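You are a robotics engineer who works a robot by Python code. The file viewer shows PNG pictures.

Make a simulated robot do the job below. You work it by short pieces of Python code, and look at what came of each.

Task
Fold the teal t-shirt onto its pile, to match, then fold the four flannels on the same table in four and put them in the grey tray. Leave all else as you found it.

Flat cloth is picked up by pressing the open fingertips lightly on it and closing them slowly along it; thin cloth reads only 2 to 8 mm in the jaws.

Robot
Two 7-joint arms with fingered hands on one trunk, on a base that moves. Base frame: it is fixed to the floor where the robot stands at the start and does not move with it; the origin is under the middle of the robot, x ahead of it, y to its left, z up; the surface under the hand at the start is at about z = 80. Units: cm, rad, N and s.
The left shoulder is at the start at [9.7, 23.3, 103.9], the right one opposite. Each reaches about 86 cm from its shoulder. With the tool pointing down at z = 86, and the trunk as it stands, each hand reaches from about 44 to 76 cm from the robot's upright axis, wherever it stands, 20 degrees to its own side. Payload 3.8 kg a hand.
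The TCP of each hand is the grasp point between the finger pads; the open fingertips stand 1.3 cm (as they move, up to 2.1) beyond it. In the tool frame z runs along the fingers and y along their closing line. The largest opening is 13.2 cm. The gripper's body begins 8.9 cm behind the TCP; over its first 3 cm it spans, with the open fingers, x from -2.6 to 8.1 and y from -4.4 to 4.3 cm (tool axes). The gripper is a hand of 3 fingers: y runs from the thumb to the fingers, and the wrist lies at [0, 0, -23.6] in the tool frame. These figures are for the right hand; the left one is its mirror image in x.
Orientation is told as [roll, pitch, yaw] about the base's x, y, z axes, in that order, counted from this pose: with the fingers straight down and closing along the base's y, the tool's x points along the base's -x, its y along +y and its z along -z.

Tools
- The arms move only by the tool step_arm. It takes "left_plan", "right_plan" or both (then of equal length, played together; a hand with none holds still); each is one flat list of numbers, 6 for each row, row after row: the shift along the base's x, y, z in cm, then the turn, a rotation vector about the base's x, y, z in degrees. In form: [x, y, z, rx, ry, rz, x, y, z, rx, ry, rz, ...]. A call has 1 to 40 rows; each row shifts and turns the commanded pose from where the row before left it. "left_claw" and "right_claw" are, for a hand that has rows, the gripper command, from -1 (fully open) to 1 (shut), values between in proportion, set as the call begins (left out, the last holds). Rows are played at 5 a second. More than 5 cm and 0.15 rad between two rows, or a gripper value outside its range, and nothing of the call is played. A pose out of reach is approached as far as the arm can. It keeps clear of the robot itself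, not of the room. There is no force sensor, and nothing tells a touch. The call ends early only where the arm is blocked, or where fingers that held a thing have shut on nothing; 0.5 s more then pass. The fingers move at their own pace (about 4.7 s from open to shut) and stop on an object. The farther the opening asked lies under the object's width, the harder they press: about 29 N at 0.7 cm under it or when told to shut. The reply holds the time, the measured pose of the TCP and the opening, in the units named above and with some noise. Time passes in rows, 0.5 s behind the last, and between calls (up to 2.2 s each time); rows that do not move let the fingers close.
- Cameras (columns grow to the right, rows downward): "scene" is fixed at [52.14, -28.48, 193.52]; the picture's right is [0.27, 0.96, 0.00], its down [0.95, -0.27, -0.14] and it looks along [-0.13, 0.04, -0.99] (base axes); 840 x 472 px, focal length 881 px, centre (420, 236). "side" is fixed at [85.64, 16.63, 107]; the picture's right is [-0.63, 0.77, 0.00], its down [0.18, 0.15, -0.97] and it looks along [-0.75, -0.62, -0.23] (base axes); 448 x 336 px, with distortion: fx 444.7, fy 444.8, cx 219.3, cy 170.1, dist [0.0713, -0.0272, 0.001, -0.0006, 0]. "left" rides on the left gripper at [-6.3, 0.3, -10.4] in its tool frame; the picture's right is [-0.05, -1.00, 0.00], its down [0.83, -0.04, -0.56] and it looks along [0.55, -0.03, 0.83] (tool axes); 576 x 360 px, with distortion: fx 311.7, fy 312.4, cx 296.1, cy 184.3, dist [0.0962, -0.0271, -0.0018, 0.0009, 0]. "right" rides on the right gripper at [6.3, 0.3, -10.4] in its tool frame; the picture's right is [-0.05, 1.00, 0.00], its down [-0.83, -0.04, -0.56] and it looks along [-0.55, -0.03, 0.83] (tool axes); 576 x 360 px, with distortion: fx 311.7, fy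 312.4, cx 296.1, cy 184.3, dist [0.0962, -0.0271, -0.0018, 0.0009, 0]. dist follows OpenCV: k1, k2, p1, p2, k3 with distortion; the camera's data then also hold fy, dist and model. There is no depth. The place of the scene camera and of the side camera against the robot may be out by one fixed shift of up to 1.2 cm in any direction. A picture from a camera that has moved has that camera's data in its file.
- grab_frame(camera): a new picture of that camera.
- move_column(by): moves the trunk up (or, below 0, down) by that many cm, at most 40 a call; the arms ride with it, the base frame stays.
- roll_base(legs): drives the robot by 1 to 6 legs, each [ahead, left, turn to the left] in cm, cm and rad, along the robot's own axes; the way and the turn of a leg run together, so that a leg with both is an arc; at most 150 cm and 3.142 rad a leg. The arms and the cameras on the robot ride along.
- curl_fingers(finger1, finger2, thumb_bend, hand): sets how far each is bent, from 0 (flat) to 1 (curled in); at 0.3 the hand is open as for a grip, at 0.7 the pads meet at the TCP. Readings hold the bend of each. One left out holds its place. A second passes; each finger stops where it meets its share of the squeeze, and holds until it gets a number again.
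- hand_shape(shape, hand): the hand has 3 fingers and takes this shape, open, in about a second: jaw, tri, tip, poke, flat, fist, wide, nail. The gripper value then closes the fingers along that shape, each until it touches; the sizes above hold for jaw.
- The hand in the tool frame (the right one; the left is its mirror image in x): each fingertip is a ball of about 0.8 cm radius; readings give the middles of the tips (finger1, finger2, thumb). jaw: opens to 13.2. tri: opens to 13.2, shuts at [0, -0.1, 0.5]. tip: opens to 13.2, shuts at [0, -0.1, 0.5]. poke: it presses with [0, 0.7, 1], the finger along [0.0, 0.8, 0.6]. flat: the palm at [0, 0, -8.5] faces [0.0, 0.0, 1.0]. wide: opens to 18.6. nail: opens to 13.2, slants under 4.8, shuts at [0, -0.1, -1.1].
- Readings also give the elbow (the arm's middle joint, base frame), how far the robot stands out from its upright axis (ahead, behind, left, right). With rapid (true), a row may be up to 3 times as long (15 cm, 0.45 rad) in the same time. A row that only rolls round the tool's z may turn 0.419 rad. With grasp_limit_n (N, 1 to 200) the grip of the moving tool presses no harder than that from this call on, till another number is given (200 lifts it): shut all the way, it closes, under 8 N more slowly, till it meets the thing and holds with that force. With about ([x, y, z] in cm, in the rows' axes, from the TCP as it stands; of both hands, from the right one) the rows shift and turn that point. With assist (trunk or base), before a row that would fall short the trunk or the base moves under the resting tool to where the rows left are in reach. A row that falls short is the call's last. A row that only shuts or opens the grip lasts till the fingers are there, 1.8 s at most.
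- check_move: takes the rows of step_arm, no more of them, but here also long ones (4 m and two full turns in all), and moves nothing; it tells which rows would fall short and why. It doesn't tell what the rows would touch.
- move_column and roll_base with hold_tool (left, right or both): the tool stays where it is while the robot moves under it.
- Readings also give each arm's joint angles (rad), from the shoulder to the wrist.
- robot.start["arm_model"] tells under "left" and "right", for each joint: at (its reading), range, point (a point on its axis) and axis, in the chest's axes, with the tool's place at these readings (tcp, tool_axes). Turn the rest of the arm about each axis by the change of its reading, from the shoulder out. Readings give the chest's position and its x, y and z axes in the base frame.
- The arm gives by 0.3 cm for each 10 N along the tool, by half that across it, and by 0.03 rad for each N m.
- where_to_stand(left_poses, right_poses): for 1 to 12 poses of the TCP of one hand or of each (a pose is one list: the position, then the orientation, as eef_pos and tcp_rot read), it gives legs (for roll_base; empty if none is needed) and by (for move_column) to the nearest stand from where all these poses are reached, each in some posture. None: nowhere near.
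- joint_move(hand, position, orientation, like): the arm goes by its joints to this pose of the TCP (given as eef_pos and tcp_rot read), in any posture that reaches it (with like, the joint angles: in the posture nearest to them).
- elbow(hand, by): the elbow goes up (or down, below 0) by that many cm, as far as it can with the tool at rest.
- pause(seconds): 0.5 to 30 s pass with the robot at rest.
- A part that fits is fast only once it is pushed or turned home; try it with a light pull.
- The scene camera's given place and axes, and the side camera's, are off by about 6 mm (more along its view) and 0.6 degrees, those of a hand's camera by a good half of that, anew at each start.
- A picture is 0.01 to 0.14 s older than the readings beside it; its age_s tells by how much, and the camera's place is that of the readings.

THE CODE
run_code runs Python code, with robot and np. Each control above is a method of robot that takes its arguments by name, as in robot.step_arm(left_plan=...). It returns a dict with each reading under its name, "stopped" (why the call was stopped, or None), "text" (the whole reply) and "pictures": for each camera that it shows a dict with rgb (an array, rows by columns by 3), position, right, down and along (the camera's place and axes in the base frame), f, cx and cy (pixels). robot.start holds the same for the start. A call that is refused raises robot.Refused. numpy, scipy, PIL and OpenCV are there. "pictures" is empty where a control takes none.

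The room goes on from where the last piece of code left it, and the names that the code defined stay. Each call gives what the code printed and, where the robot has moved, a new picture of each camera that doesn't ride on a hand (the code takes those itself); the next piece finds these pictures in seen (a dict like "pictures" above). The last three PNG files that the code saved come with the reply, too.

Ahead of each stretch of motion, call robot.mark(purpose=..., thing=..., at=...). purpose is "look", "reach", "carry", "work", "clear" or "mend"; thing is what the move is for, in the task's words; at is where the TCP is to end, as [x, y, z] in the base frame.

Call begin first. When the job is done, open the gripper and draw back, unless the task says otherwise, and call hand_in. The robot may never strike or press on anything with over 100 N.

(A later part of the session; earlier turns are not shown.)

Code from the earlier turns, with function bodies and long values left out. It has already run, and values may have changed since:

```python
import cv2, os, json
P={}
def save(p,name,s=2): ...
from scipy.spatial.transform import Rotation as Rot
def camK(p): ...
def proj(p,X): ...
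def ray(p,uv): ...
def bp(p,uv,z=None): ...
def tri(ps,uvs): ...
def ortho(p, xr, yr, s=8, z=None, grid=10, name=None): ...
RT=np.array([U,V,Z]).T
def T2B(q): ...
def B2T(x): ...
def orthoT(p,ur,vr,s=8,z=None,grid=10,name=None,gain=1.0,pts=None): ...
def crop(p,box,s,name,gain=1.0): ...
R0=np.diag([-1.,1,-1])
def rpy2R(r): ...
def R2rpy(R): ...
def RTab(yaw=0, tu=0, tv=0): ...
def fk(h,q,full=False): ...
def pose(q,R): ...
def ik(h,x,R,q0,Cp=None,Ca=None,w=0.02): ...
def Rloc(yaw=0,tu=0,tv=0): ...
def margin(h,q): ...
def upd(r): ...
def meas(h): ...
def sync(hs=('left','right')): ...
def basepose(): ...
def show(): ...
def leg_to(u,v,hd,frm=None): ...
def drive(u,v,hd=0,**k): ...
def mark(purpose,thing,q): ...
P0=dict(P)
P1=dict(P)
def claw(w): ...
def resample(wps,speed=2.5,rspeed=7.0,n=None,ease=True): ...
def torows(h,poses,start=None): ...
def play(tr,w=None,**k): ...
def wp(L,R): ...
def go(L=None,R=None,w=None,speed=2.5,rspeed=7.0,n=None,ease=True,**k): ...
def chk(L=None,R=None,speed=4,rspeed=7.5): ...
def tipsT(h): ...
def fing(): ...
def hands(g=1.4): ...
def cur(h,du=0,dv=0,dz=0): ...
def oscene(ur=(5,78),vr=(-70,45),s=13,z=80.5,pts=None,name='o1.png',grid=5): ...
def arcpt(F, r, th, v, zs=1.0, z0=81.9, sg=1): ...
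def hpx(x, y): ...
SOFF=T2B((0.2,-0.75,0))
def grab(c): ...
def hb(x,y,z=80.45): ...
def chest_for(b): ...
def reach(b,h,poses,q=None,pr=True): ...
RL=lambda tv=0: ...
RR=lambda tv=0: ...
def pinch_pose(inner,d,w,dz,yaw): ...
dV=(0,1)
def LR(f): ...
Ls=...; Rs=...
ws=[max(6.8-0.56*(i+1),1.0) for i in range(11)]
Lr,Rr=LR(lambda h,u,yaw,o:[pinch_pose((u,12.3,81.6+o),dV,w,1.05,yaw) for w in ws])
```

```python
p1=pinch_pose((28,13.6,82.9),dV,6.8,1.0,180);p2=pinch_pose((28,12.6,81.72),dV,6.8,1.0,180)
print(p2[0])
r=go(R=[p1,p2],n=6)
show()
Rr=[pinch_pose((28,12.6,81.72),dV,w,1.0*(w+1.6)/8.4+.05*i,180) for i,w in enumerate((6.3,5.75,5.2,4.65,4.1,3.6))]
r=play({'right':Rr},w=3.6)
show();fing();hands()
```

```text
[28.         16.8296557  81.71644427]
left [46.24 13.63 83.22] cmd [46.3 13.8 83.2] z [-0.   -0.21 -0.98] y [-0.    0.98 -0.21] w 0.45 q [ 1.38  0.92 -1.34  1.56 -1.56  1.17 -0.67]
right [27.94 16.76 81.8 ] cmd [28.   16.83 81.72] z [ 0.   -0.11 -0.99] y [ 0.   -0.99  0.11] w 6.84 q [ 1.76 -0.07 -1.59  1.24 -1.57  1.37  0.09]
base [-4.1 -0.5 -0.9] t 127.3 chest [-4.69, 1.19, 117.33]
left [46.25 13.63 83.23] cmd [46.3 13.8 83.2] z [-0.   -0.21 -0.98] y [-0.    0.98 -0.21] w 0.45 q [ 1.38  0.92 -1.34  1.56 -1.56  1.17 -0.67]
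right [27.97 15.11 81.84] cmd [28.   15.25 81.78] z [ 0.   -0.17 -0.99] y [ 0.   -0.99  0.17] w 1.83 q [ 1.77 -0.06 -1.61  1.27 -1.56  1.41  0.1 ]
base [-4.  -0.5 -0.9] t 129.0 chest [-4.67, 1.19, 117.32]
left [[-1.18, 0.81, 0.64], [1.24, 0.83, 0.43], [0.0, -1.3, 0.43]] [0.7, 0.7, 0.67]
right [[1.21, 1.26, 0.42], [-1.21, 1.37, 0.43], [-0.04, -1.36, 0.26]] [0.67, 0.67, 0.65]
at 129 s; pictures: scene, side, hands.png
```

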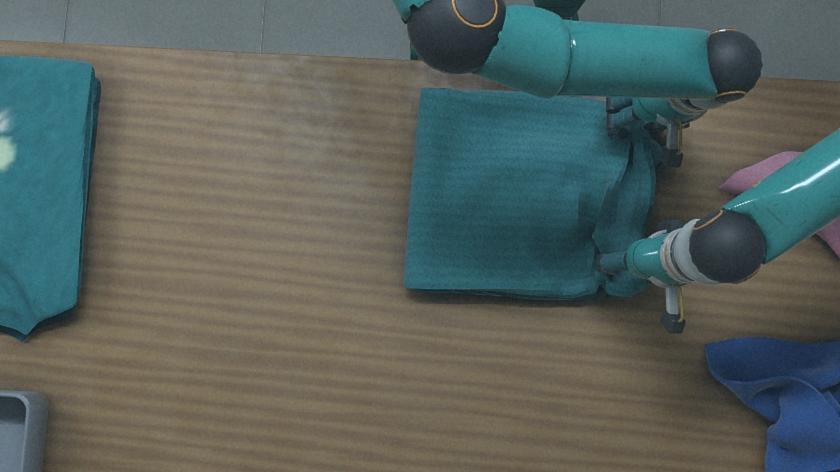

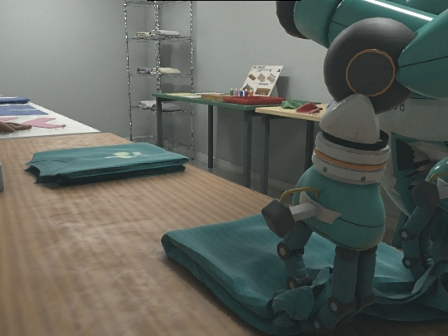

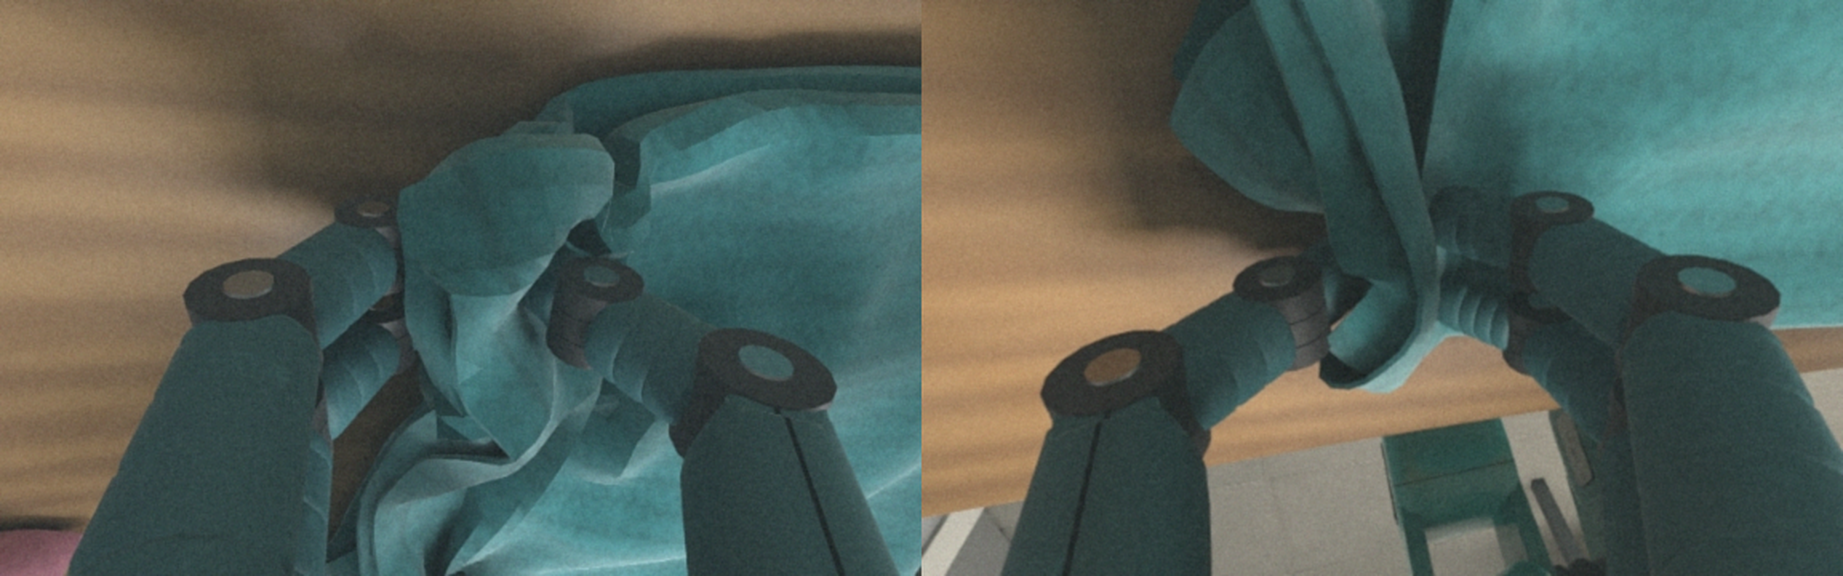

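```python
r=go(R=[cur('right',dv=-.5)],n=4,ease=False,w=0)
fing()
mark('carry','teal t-shirt',(46.3,11,90))
r=go(L=[((46.3,13.4,85.2),RL(-10)),((46.3,11,90),RL(-5))],R=[((28,14.2,84.8),RR(-9)),((28,11.4,90),RR(-5))],speed=1.4)
show();fing();hands()
crop(grab('side'),(140,150,448,336),5,'c2.png',2.0)
```

```text
left [[-1.18, 0.81, 0.64], [1.24, 0.83, 0.43], [0.0, -1.3, 0.43]] [0.7, 0.7, 0.67]
right [[1.22, 0.9, 0.28], [-1.26, 0.95, 0.33], [-0.01, -0.96, 0.14]] [0.7, 0.7, 0.67]
left [46.24 10.9  90.03] cmd [46.3 11.  90. ] z [-0.   -0.09 -1.  ] y [-0.    1.   -0.09] w 0.45 q [ 1.55  0.86 -1.34  1.58 -1.55  1.37 -0.53]
right [28.02 11.23 89.99] cmd [28.  11.4 90. ] z [ 0.   -0.09 -1.  ] y [ 0.   -1.    0.09] w 1.23 q [ 1.85  0.2  -1.49  1.61 -1.51  1.43  0.18]
base [-4.1 -0.5 -0.9] t 135.0 chest [-4.66, 1.18, 117.32]
left [[-1.18, 0.81, 0.64], [1.24, 0.83, 0.43], [0.0, -1.3, 0.43]] [0.7, 0.7, 0.67]
right [[1.22, 0.94, 0.29], [-1.26, 0.95, 0.33], [-0.01, -0.96, 0.14]] [0.7, 0.7, 0.67]
at 136 s; pictures: scene, side, hands.png, c2.png
```

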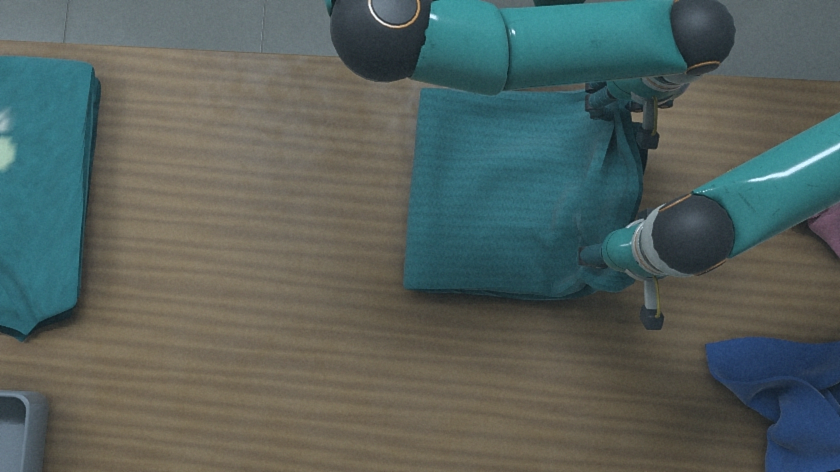

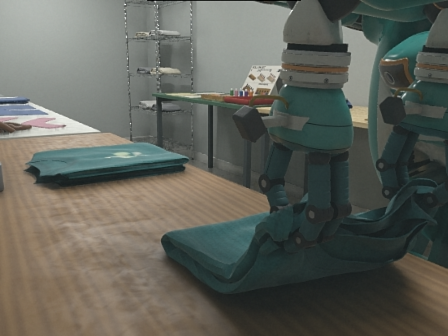

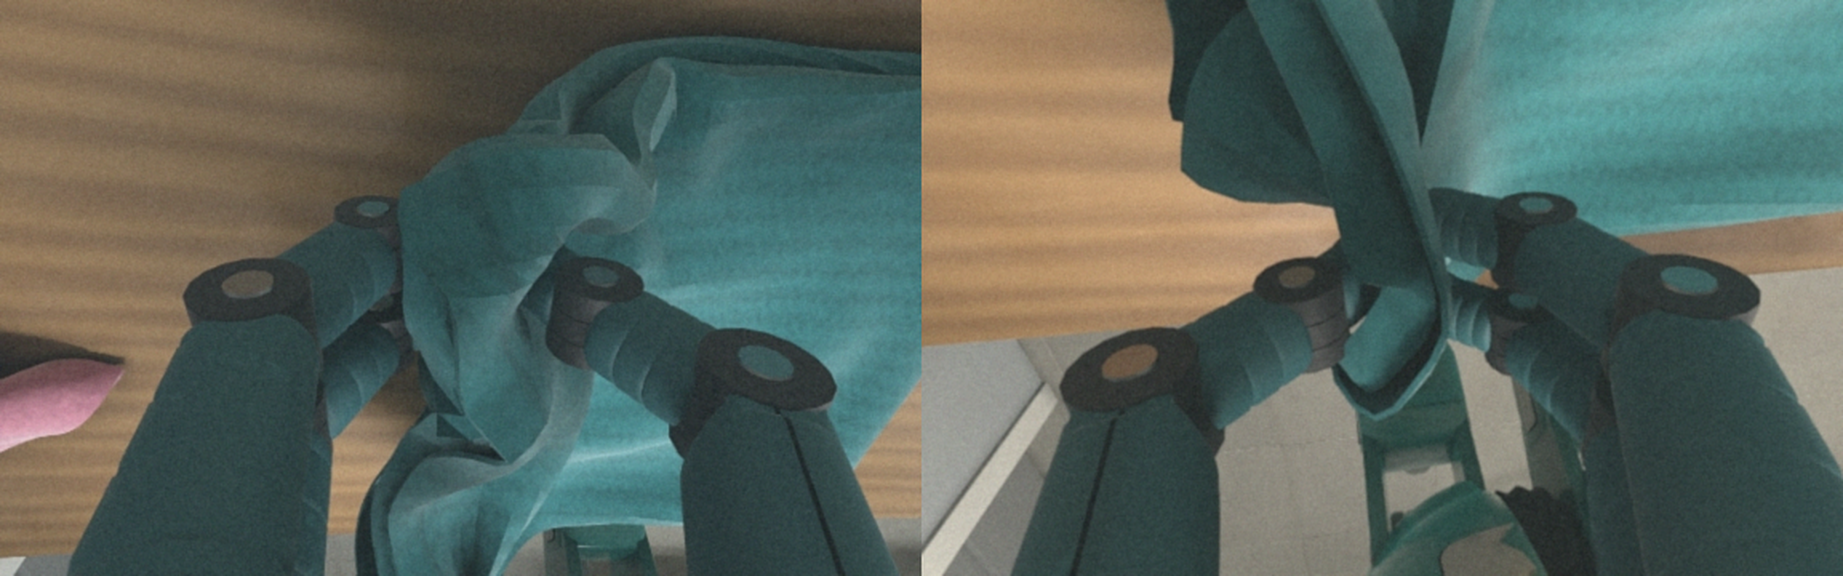

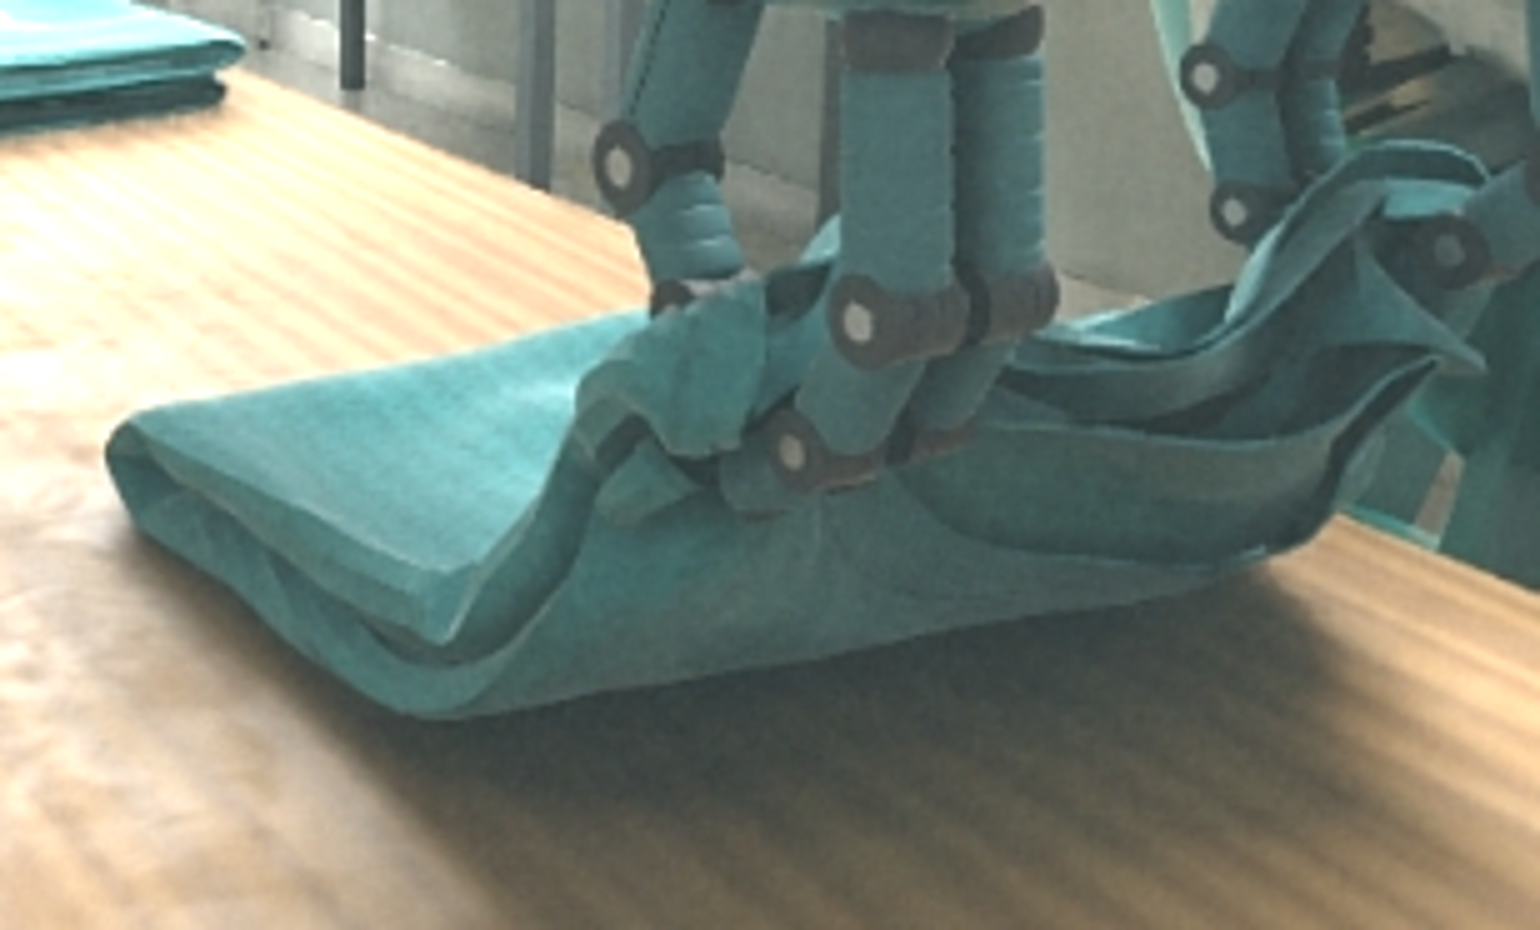

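```python
def pair(c,phi,half=9.15,tu=0,tv=0):
    d=half*np.array([np.cos(np.radians(phi)),np.sin(np.radians(phi)),0]);c=np.array(c,float)
    return (c+d,RTab(phi,tu,tv)),(c-d,RTab(180+phi,tu,tv))
W=[pair((37.1,4,101),0),pair((37,-4,110),0),pair((36,-7,115.5),8),pair((33,-6,117),28),pair((30,-4,117.3),49),pair((27,-2,117.5),70),pair((24.5,-.5,117.5),90)]
Ls=[w[0] for w in W];Rs=[w[1] for w in W]
c=chk(L=Ls,R=Rs)
if c['text'].startswith('every row'):
    mark('carry','teal t-shirt',(49,-59,89))
    r=go(L=Ls,R=Rs,speed=2.0,rspeed=5.5)
show();fing();hands()
save(grab('side'),'c2.png',3)
```

```text
every row is in reach
left fingertips at the last pose, as now bent (base frame): [[25.6, 1.6, 116.9], [24.8, -0.6, 117.0], [27.2, -0.2, 117.1]]
right fingertips at the last pose, as now bent (base frame): [[21.4, -16.3, 117.2], [20.5, -18.6, 117.2], [19.1, -16.8, 117.3]]
left [ 24.48   8.47 117.48] cmd [ 24.5    8.65 117.5 ] z [ 0.  0. -1.] y [-1.  0. -0.] w 0.39 q [ 2.29  1.11 -1.31  2.11 -0.87  1.6   1.54]
right [ 24.43  -9.85 117.45] cmd [ 24.5   -9.65 117.5 ] z [-0. -0. -1.] y [ 1. -0. -0.] w 1.14 q [ 2.    0.99 -0.94  2.1  -0.96  1.81 -1.46]
base [-4.  -0.5 -0.9] t 146.2 chest [-4.65, 1.17, 117.31]
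left [[-1.22, 0.61, 0.48], [1.24, 0.83, 0.43], [0.05, -1.04, 0.37]] [0.7, 0.7, 0.68]
right [[1.22, 0.94, 0.29], [-1.26, 0.95, 0.33], [-0.07, -0.9, 0.2]] [0.7, 0.7, 0.68]
at 147 s; pictures: scene, side, hands.png, c2.png
```

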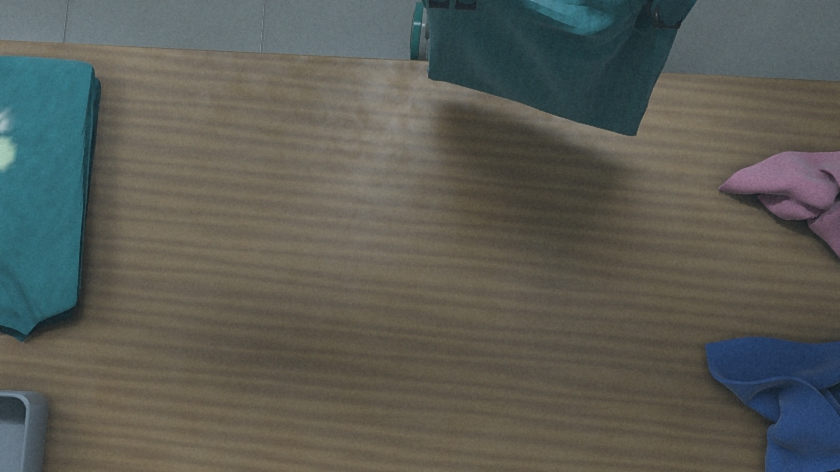

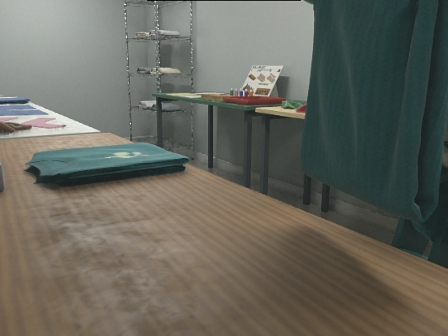

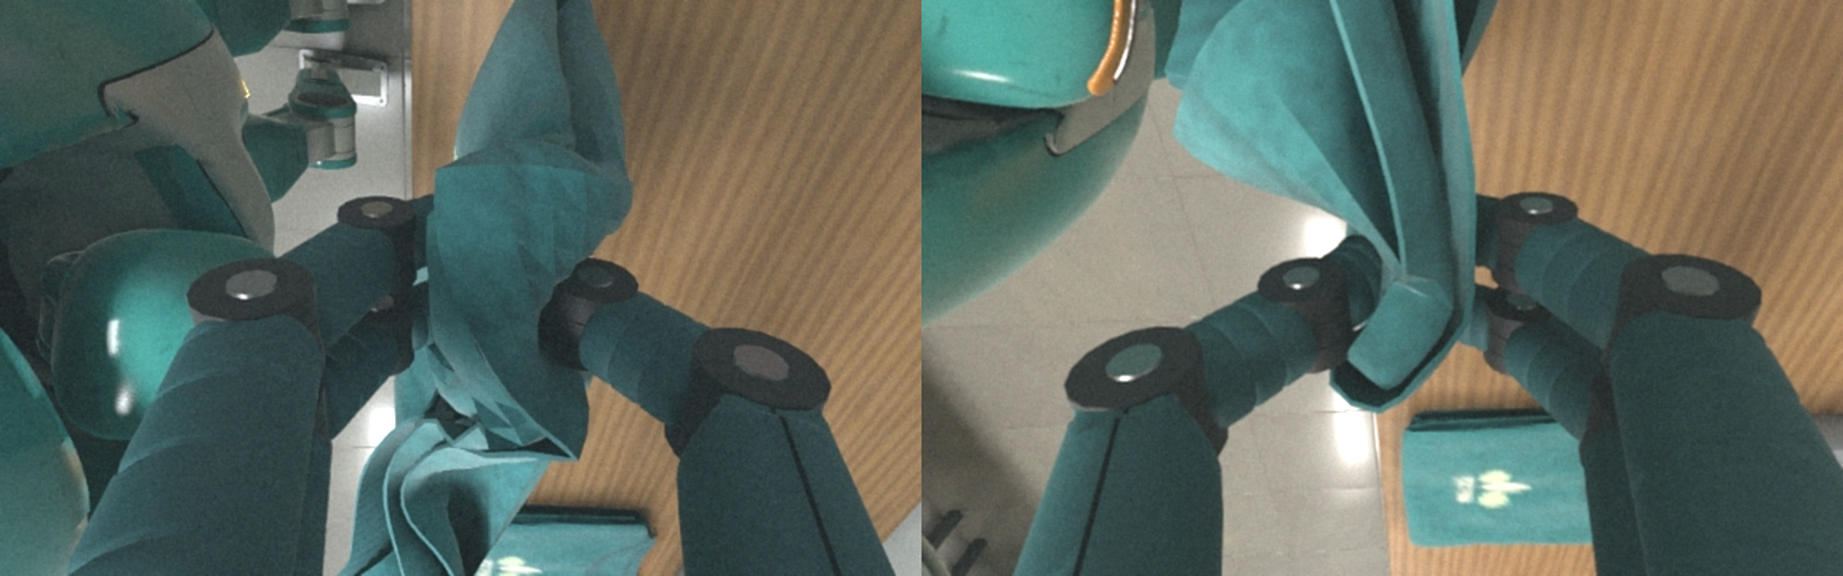

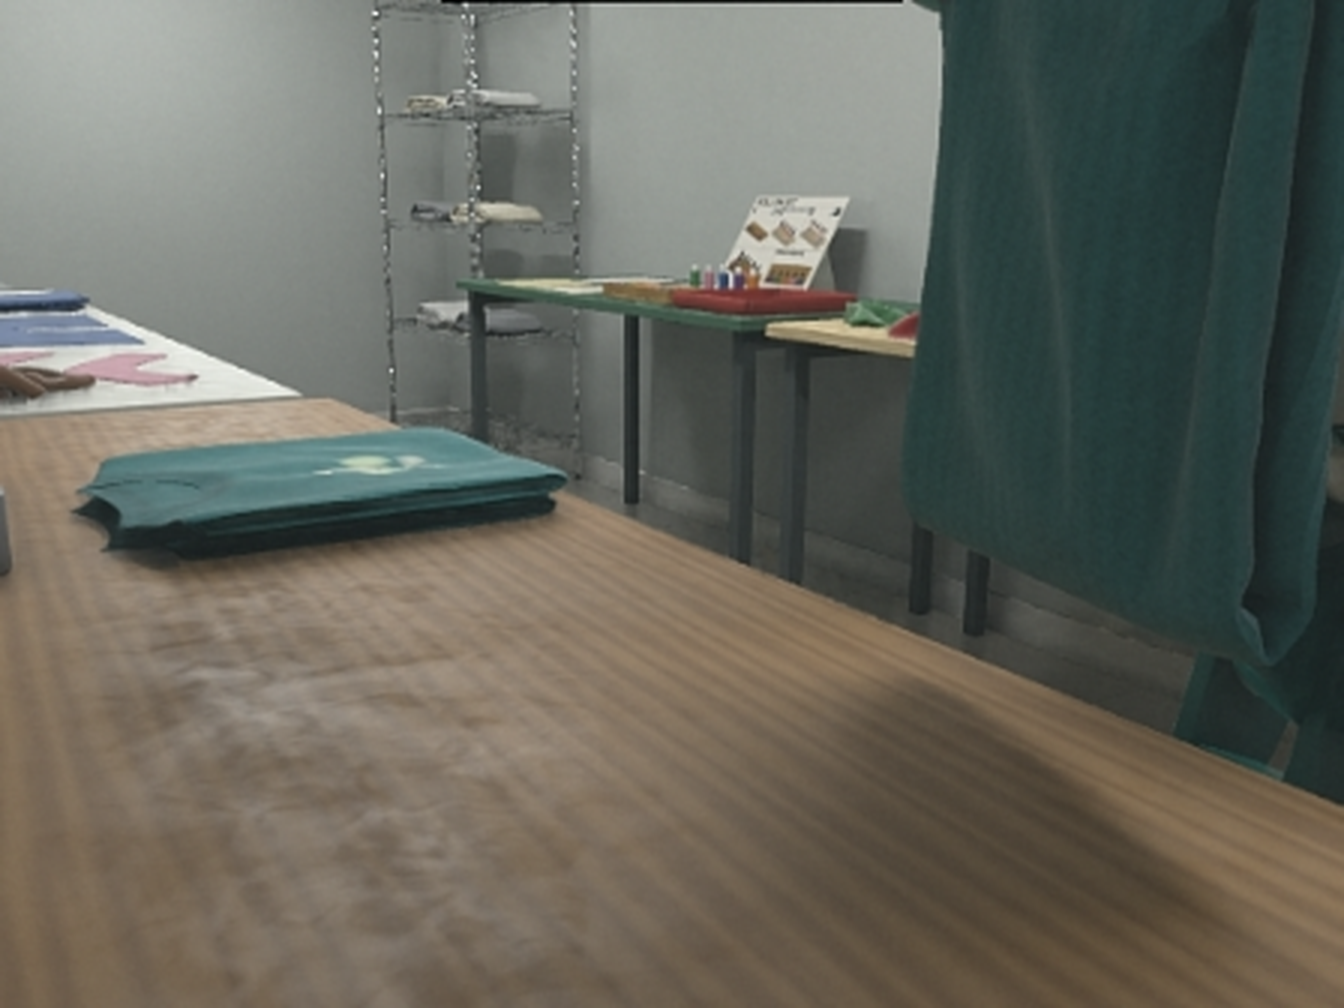

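```python
for a,b in (((429,78),(912/3,515/3)),((636,135),(1265/3,662/3))):
    X,r=tri([dict(seen['scene'],position=seen['scene']['position']+SOFF),P['side']],[a,b]);print(B2T(X).round(1),np.round(r,2))
sc=grab('scene')
for a,b,c in (((93,66),(660/3.5,555/3.5),(448,56)),((76,304),(215/3.5,605/3.5),(408,288)),((26,333),(140/3.5,613/3.5),(360,297))):
    X,r=tri([sc,P0['side'],P1['right']],[a,b,c]);print('pile',B2T(X).round(1),np.round(r,2))
for z in (83.5,84,84.5): print(z,B2T(bp(P1['right'],[(152,74),(448,56),(217,295),(408,288),(263,301),(360,297)],z)).round(1)[:,:2].tolist())
oscene(ur=(15,75),vr=(-75,-35),s=18,z=84.2)
```

```text
[ 24.6 -11.7  89.4] [0.06 0.06]
[30.4 13.9 89.5] [0.13 0.13]
pile [ 23.3 -55.3  83.7] [0.13 0.37 0.31]
pile [ 54.4 -53.9  84.1] [0.35 0.76 0.53]
pile [ 58.  -60.2  82.8] [0.2  0.41 0.48]
83.5 [[23.6, -81.5], [23.0, -55.2], [55.1, -81.2], [54.4, -53.5], [56.8, -74.6], [56.4, -60.2]]
84 [[23.4, -81.3], [22.9, -55.4], [54.4, -81.0], [53.8, -53.7], [56.1, -74.5], [55.7, -60.3]]
84.5 [[23.3, -81.1], [22.8, -55.6], [53.8, -80.8], [53.2, -54.0], [55.4, -74.4], [55.0, -60.4]]
at 150 s; pictures: o1.png
```

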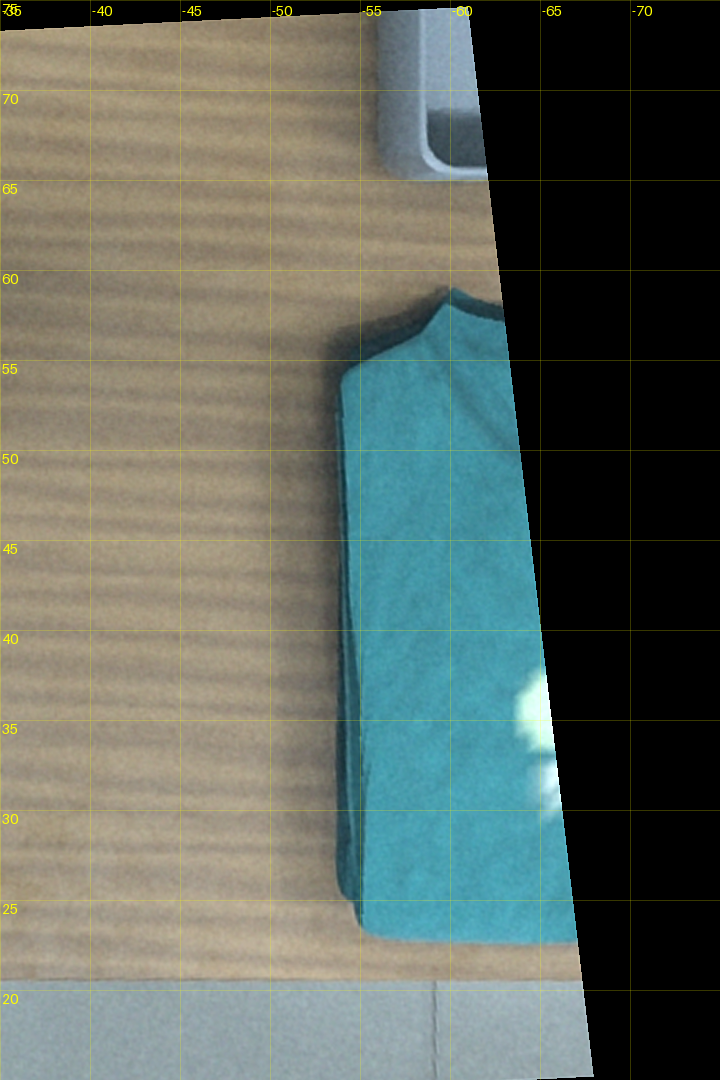

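```python
b=basepose()
r=drive(-3.5,b[1]-66.7,0)
show();hands()
for i in range(2):
    crop(grab('side'),(0,20,260,220),5,'c%d.png'%i,1.5)
```

```text
left [ 25.17 -58.1  117.46] cmd [ 25.17 -58.1  117.46] z [ 0.  0. -1.] y [-1.   -0.01 -0.  ] w 0.39 q [ 2.29  1.11 -1.31  2.11 -0.87  1.6   1.53]
right [ 25.36 -76.4  117.46] cmd [ 25.36 -76.4  117.46] z [ 0. -0. -1.] y [ 1.    0.01 -0.  ] w 1.11 q [ 2.    0.99 -0.94  2.09 -0.96  1.81 -1.46]
base [ -3.4 -67.6   0.3] t 158.8 chest [-25.4, -62.55, 117.31]
at 161 s; pictures: scene, side, hands.png, c0.png, c1.png
```

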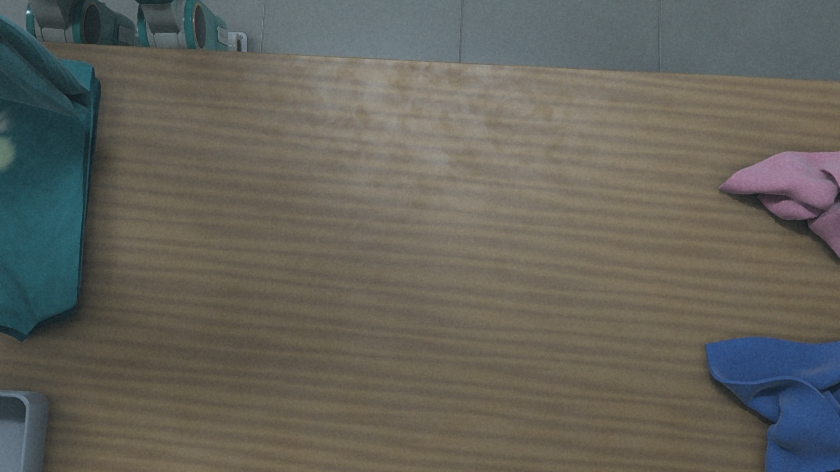

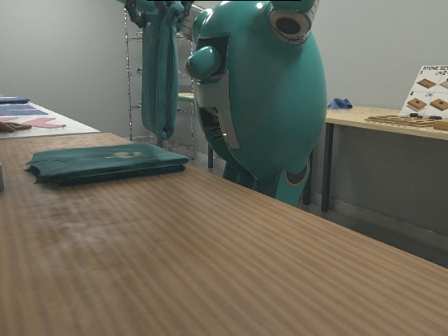

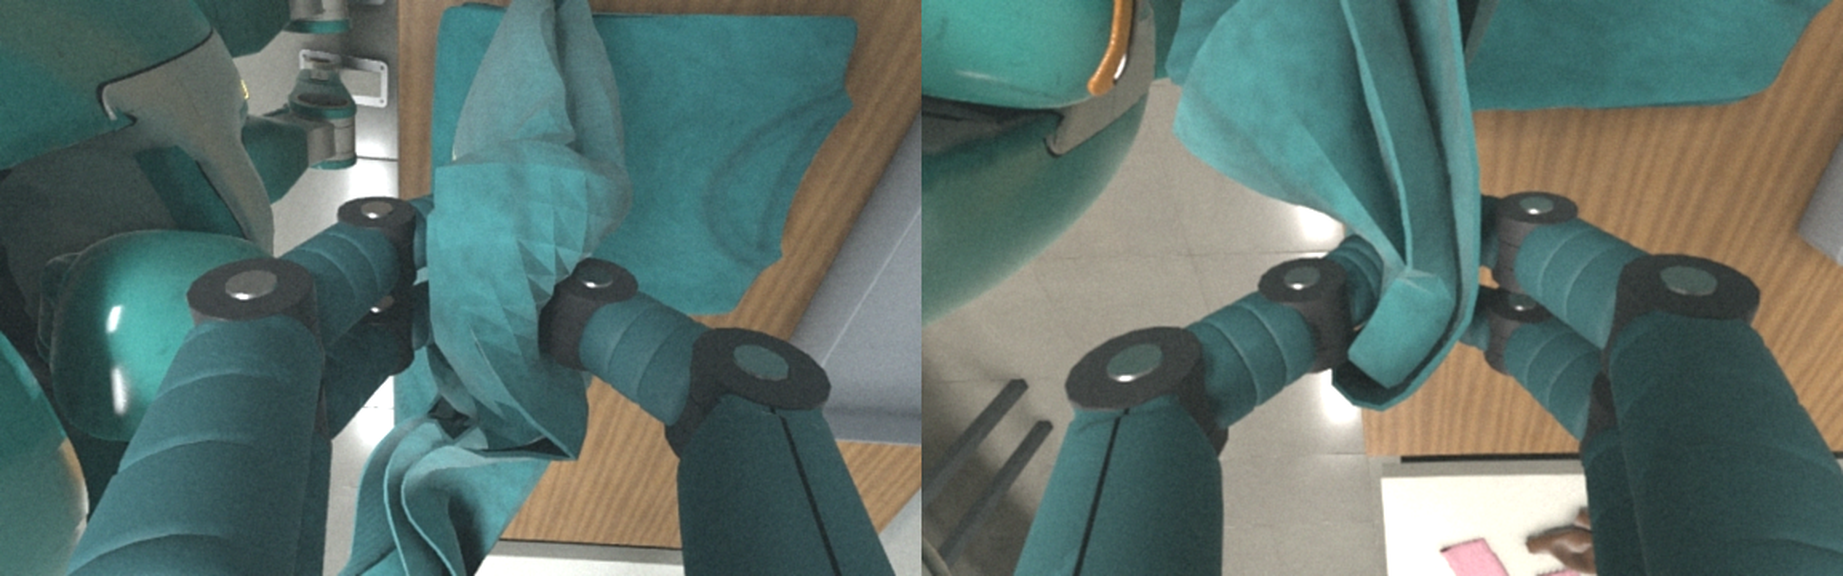

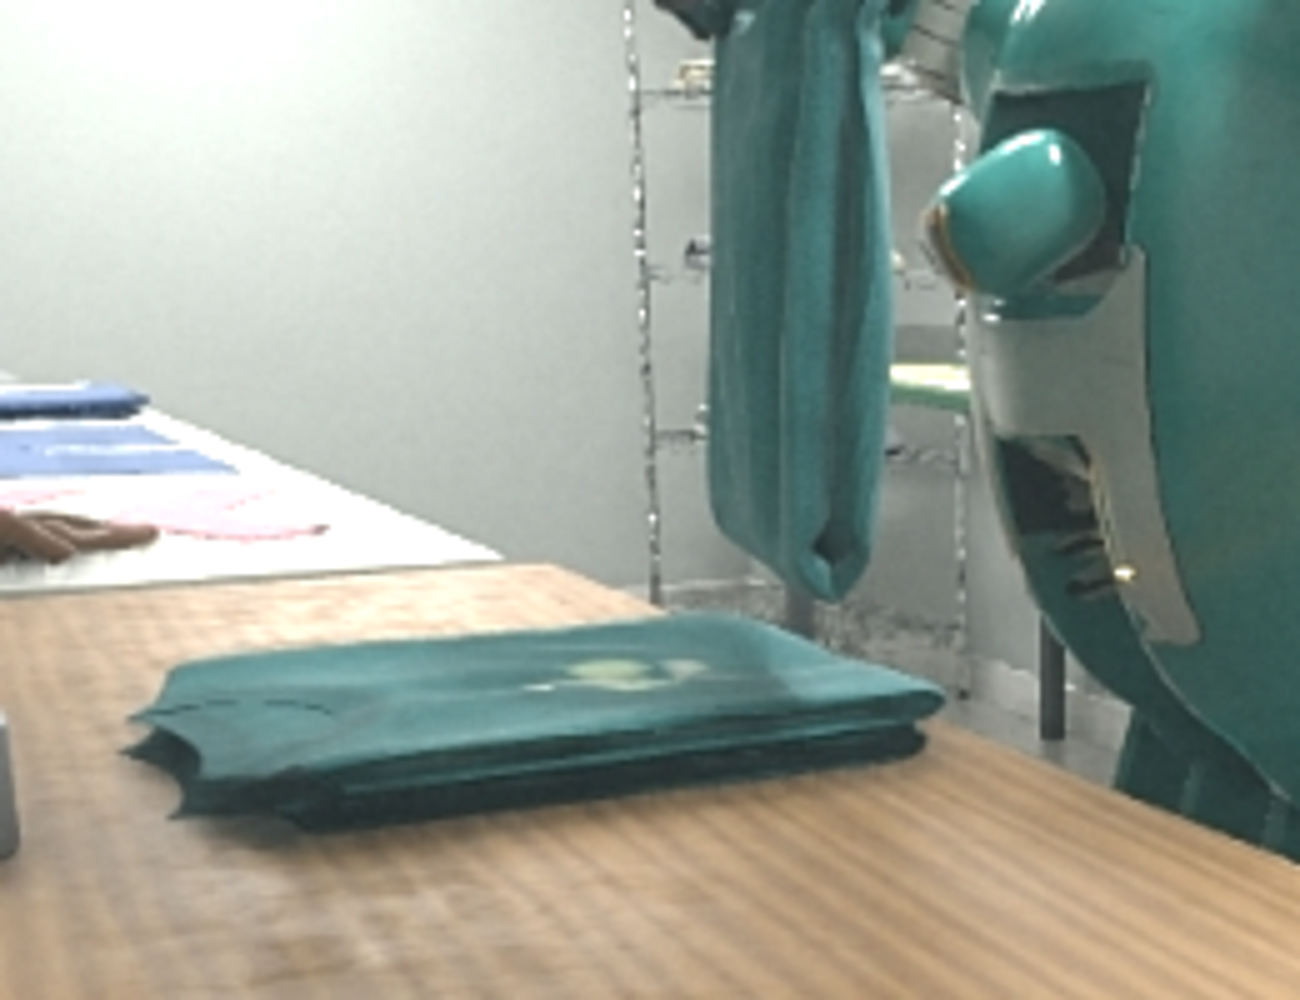

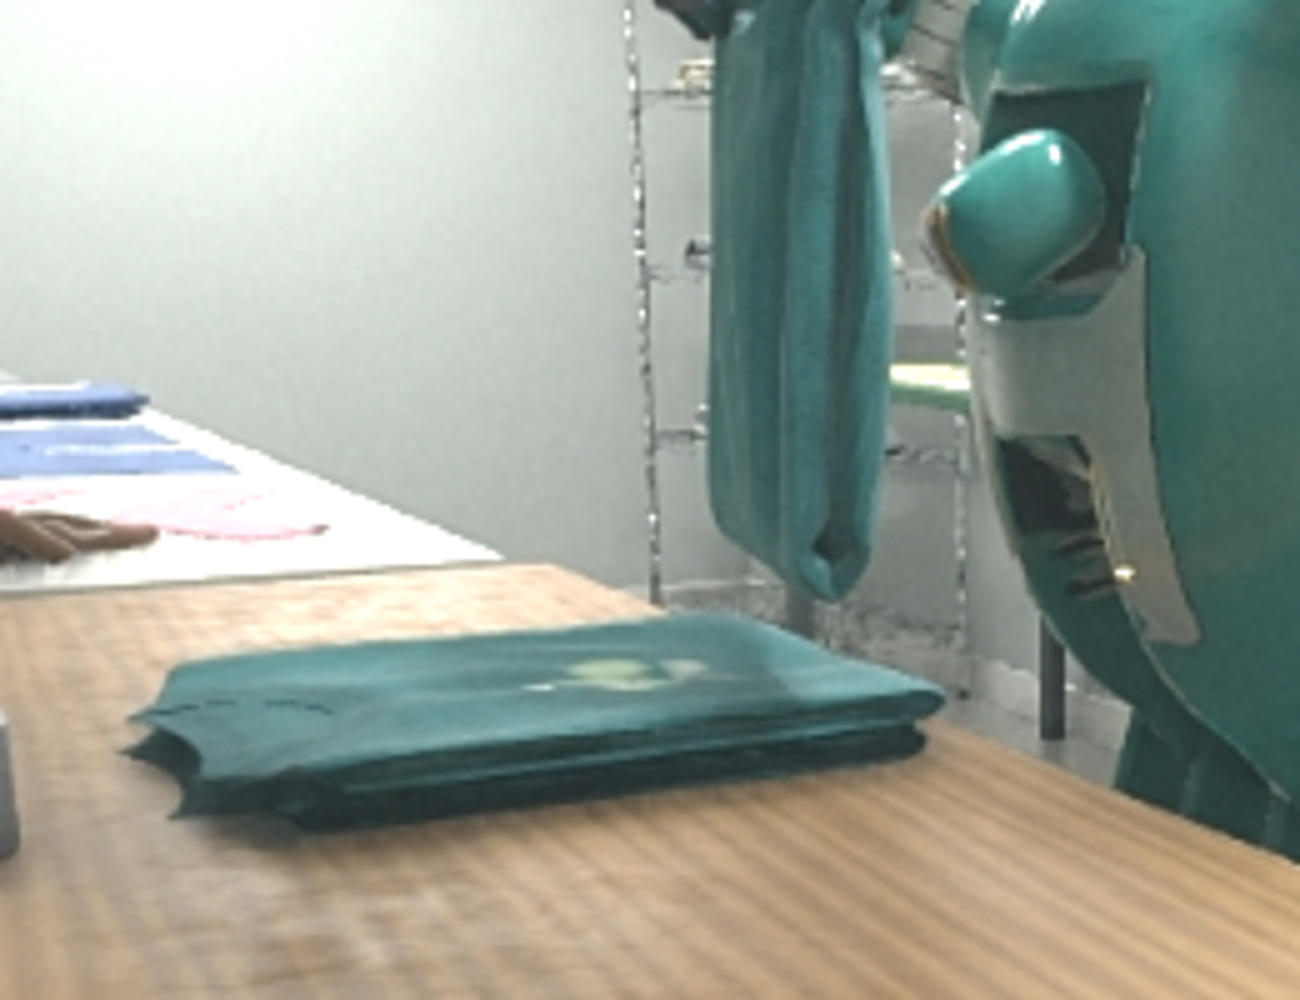

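```python
sc=grab('scene');sd=grab('side')
crop(sc,(0,0,140,140),8,'c.png',1.8)
X,r=tri([sc,sd],[(90,114),(828/5,20+600/5)]);print(B2T(X).round(1),np.round(r,2))
def onplane(p,uv,axis,val):
    c,v=ray(p,uv);c=B2T(c);v=B2T(v[0]);return (c+v*(val-c[axis])/v[axis]).round(1)
for vv in (-79,-81): print(onplane(sd,(718/5,20+530/5),1,vv))
for vv in (-54,-55): print(onplane(sd,(828/5,20+600/5),1,vv),onplane(sd,(830/5,20+50/5),1,vv))
```

```text
[ 31.3 -52.5  89.7] [0. 0.]
[ 25.8 -79.   89.6]
[ 25.  -81.   89.3]
[ 30.6 -54.   89.4] [ 29.6 -54.  114.7]
[ 30.1 -55.   89.2] [ 29.1 -55.  114.8]
at 162 s; pictures: c.png
```

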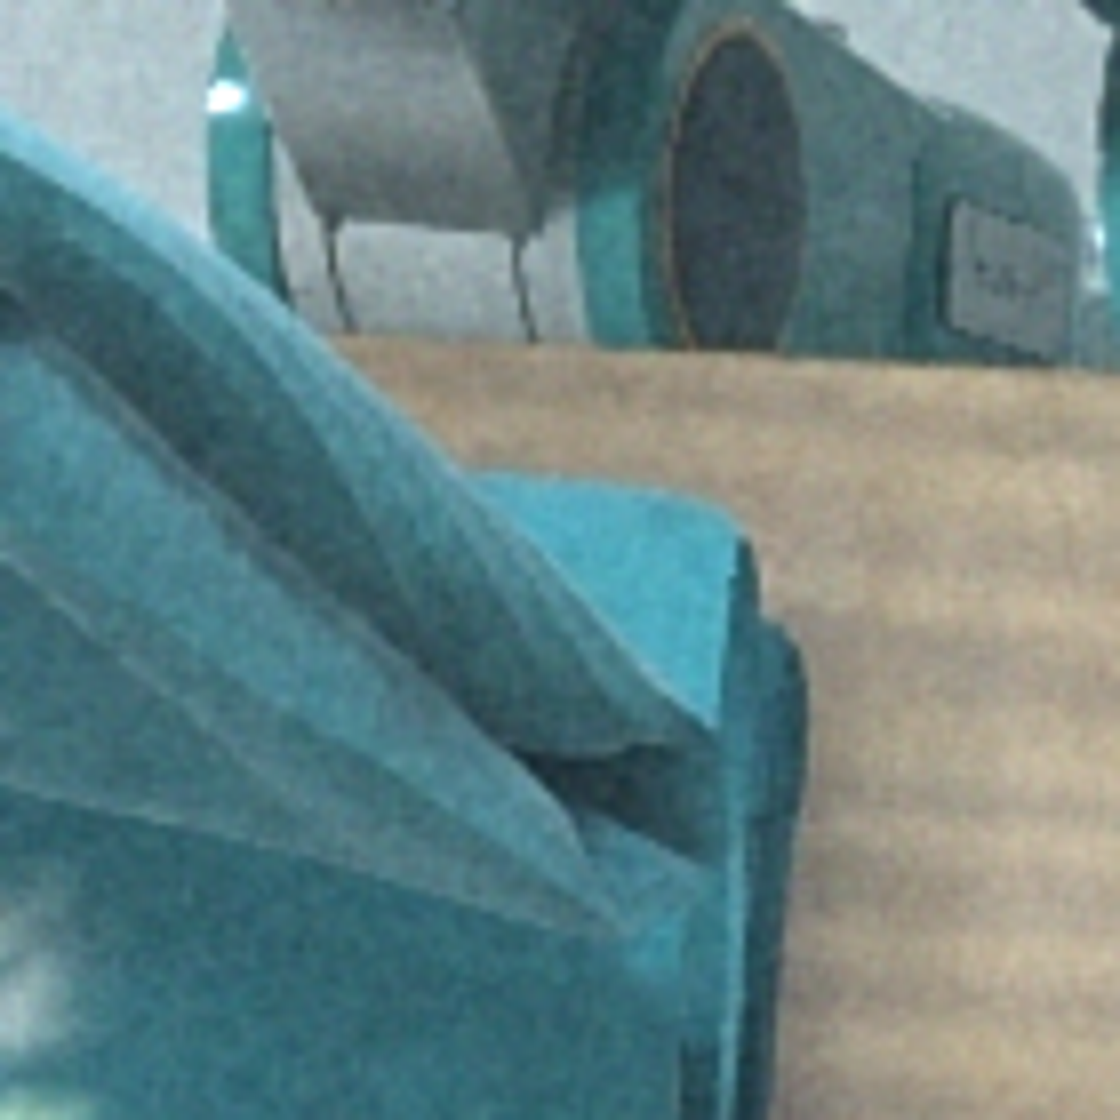

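```python
W=[pair((21.5,-68.6,117),97),pair((19.8,-69.4,115.3),101),pair((19.9,-69.4,112.8),101),pair((24,-69.2,110.6),99),pair((29,-68.9,107.8),97)]
Ls=[w[0] for w in W];Rs=[w[1] for w in W]
c=chk(L=Ls,R=Rs)
if c['text'].startswith('every row'):
    r=go(L=Ls,R=Rs,speed=1.0,rspeed=3)
show();hands()
sc=grab('scene');sd=grab('side')
crop(sc,(0,0,200,200),6,'c.png',1.8);crop(sd,(0,20,260,220),5,'c0.png',1.5)
```

```text
every row is in reach
left fingertips at the last pose, as now bent (base frame): [[6.8, -64.3, 107.3], [6.2, -66.7, 107.3], [8.3, -65.9, 107.5]]
right fingertips at the last pose, as now bent (base frame): [[4.7, -82.6, 107.5], [4.1, -84.9, 107.5], [2.6, -83.4, 107.7]]
left [ 27.93 -59.89 107.77] cmd [ 27.88 -59.82 107.8 ] z [-0. -0. -1.] y [-0.99 -0.12  0.  ] w 0.39 q [ 2.16  1.02 -1.46  2.18 -1.09  1.4   1.68]
right [ 30.16 -78.08 107.75] cmd [ 30.12 -77.98 107.8 ] z [ 0. -0. -1.] y [0.99 0.12 0.  ] w 1.11 q [ 1.81  1.03 -1.08  2.15 -1.22  1.69 -1.7 ]
base [ -3.4 -67.6   0.3] t 167.4 chest [-25.39, -62.62, 117.29]
at 168 s; pictures: scene, side, hands.png, c.png, c0.png
```

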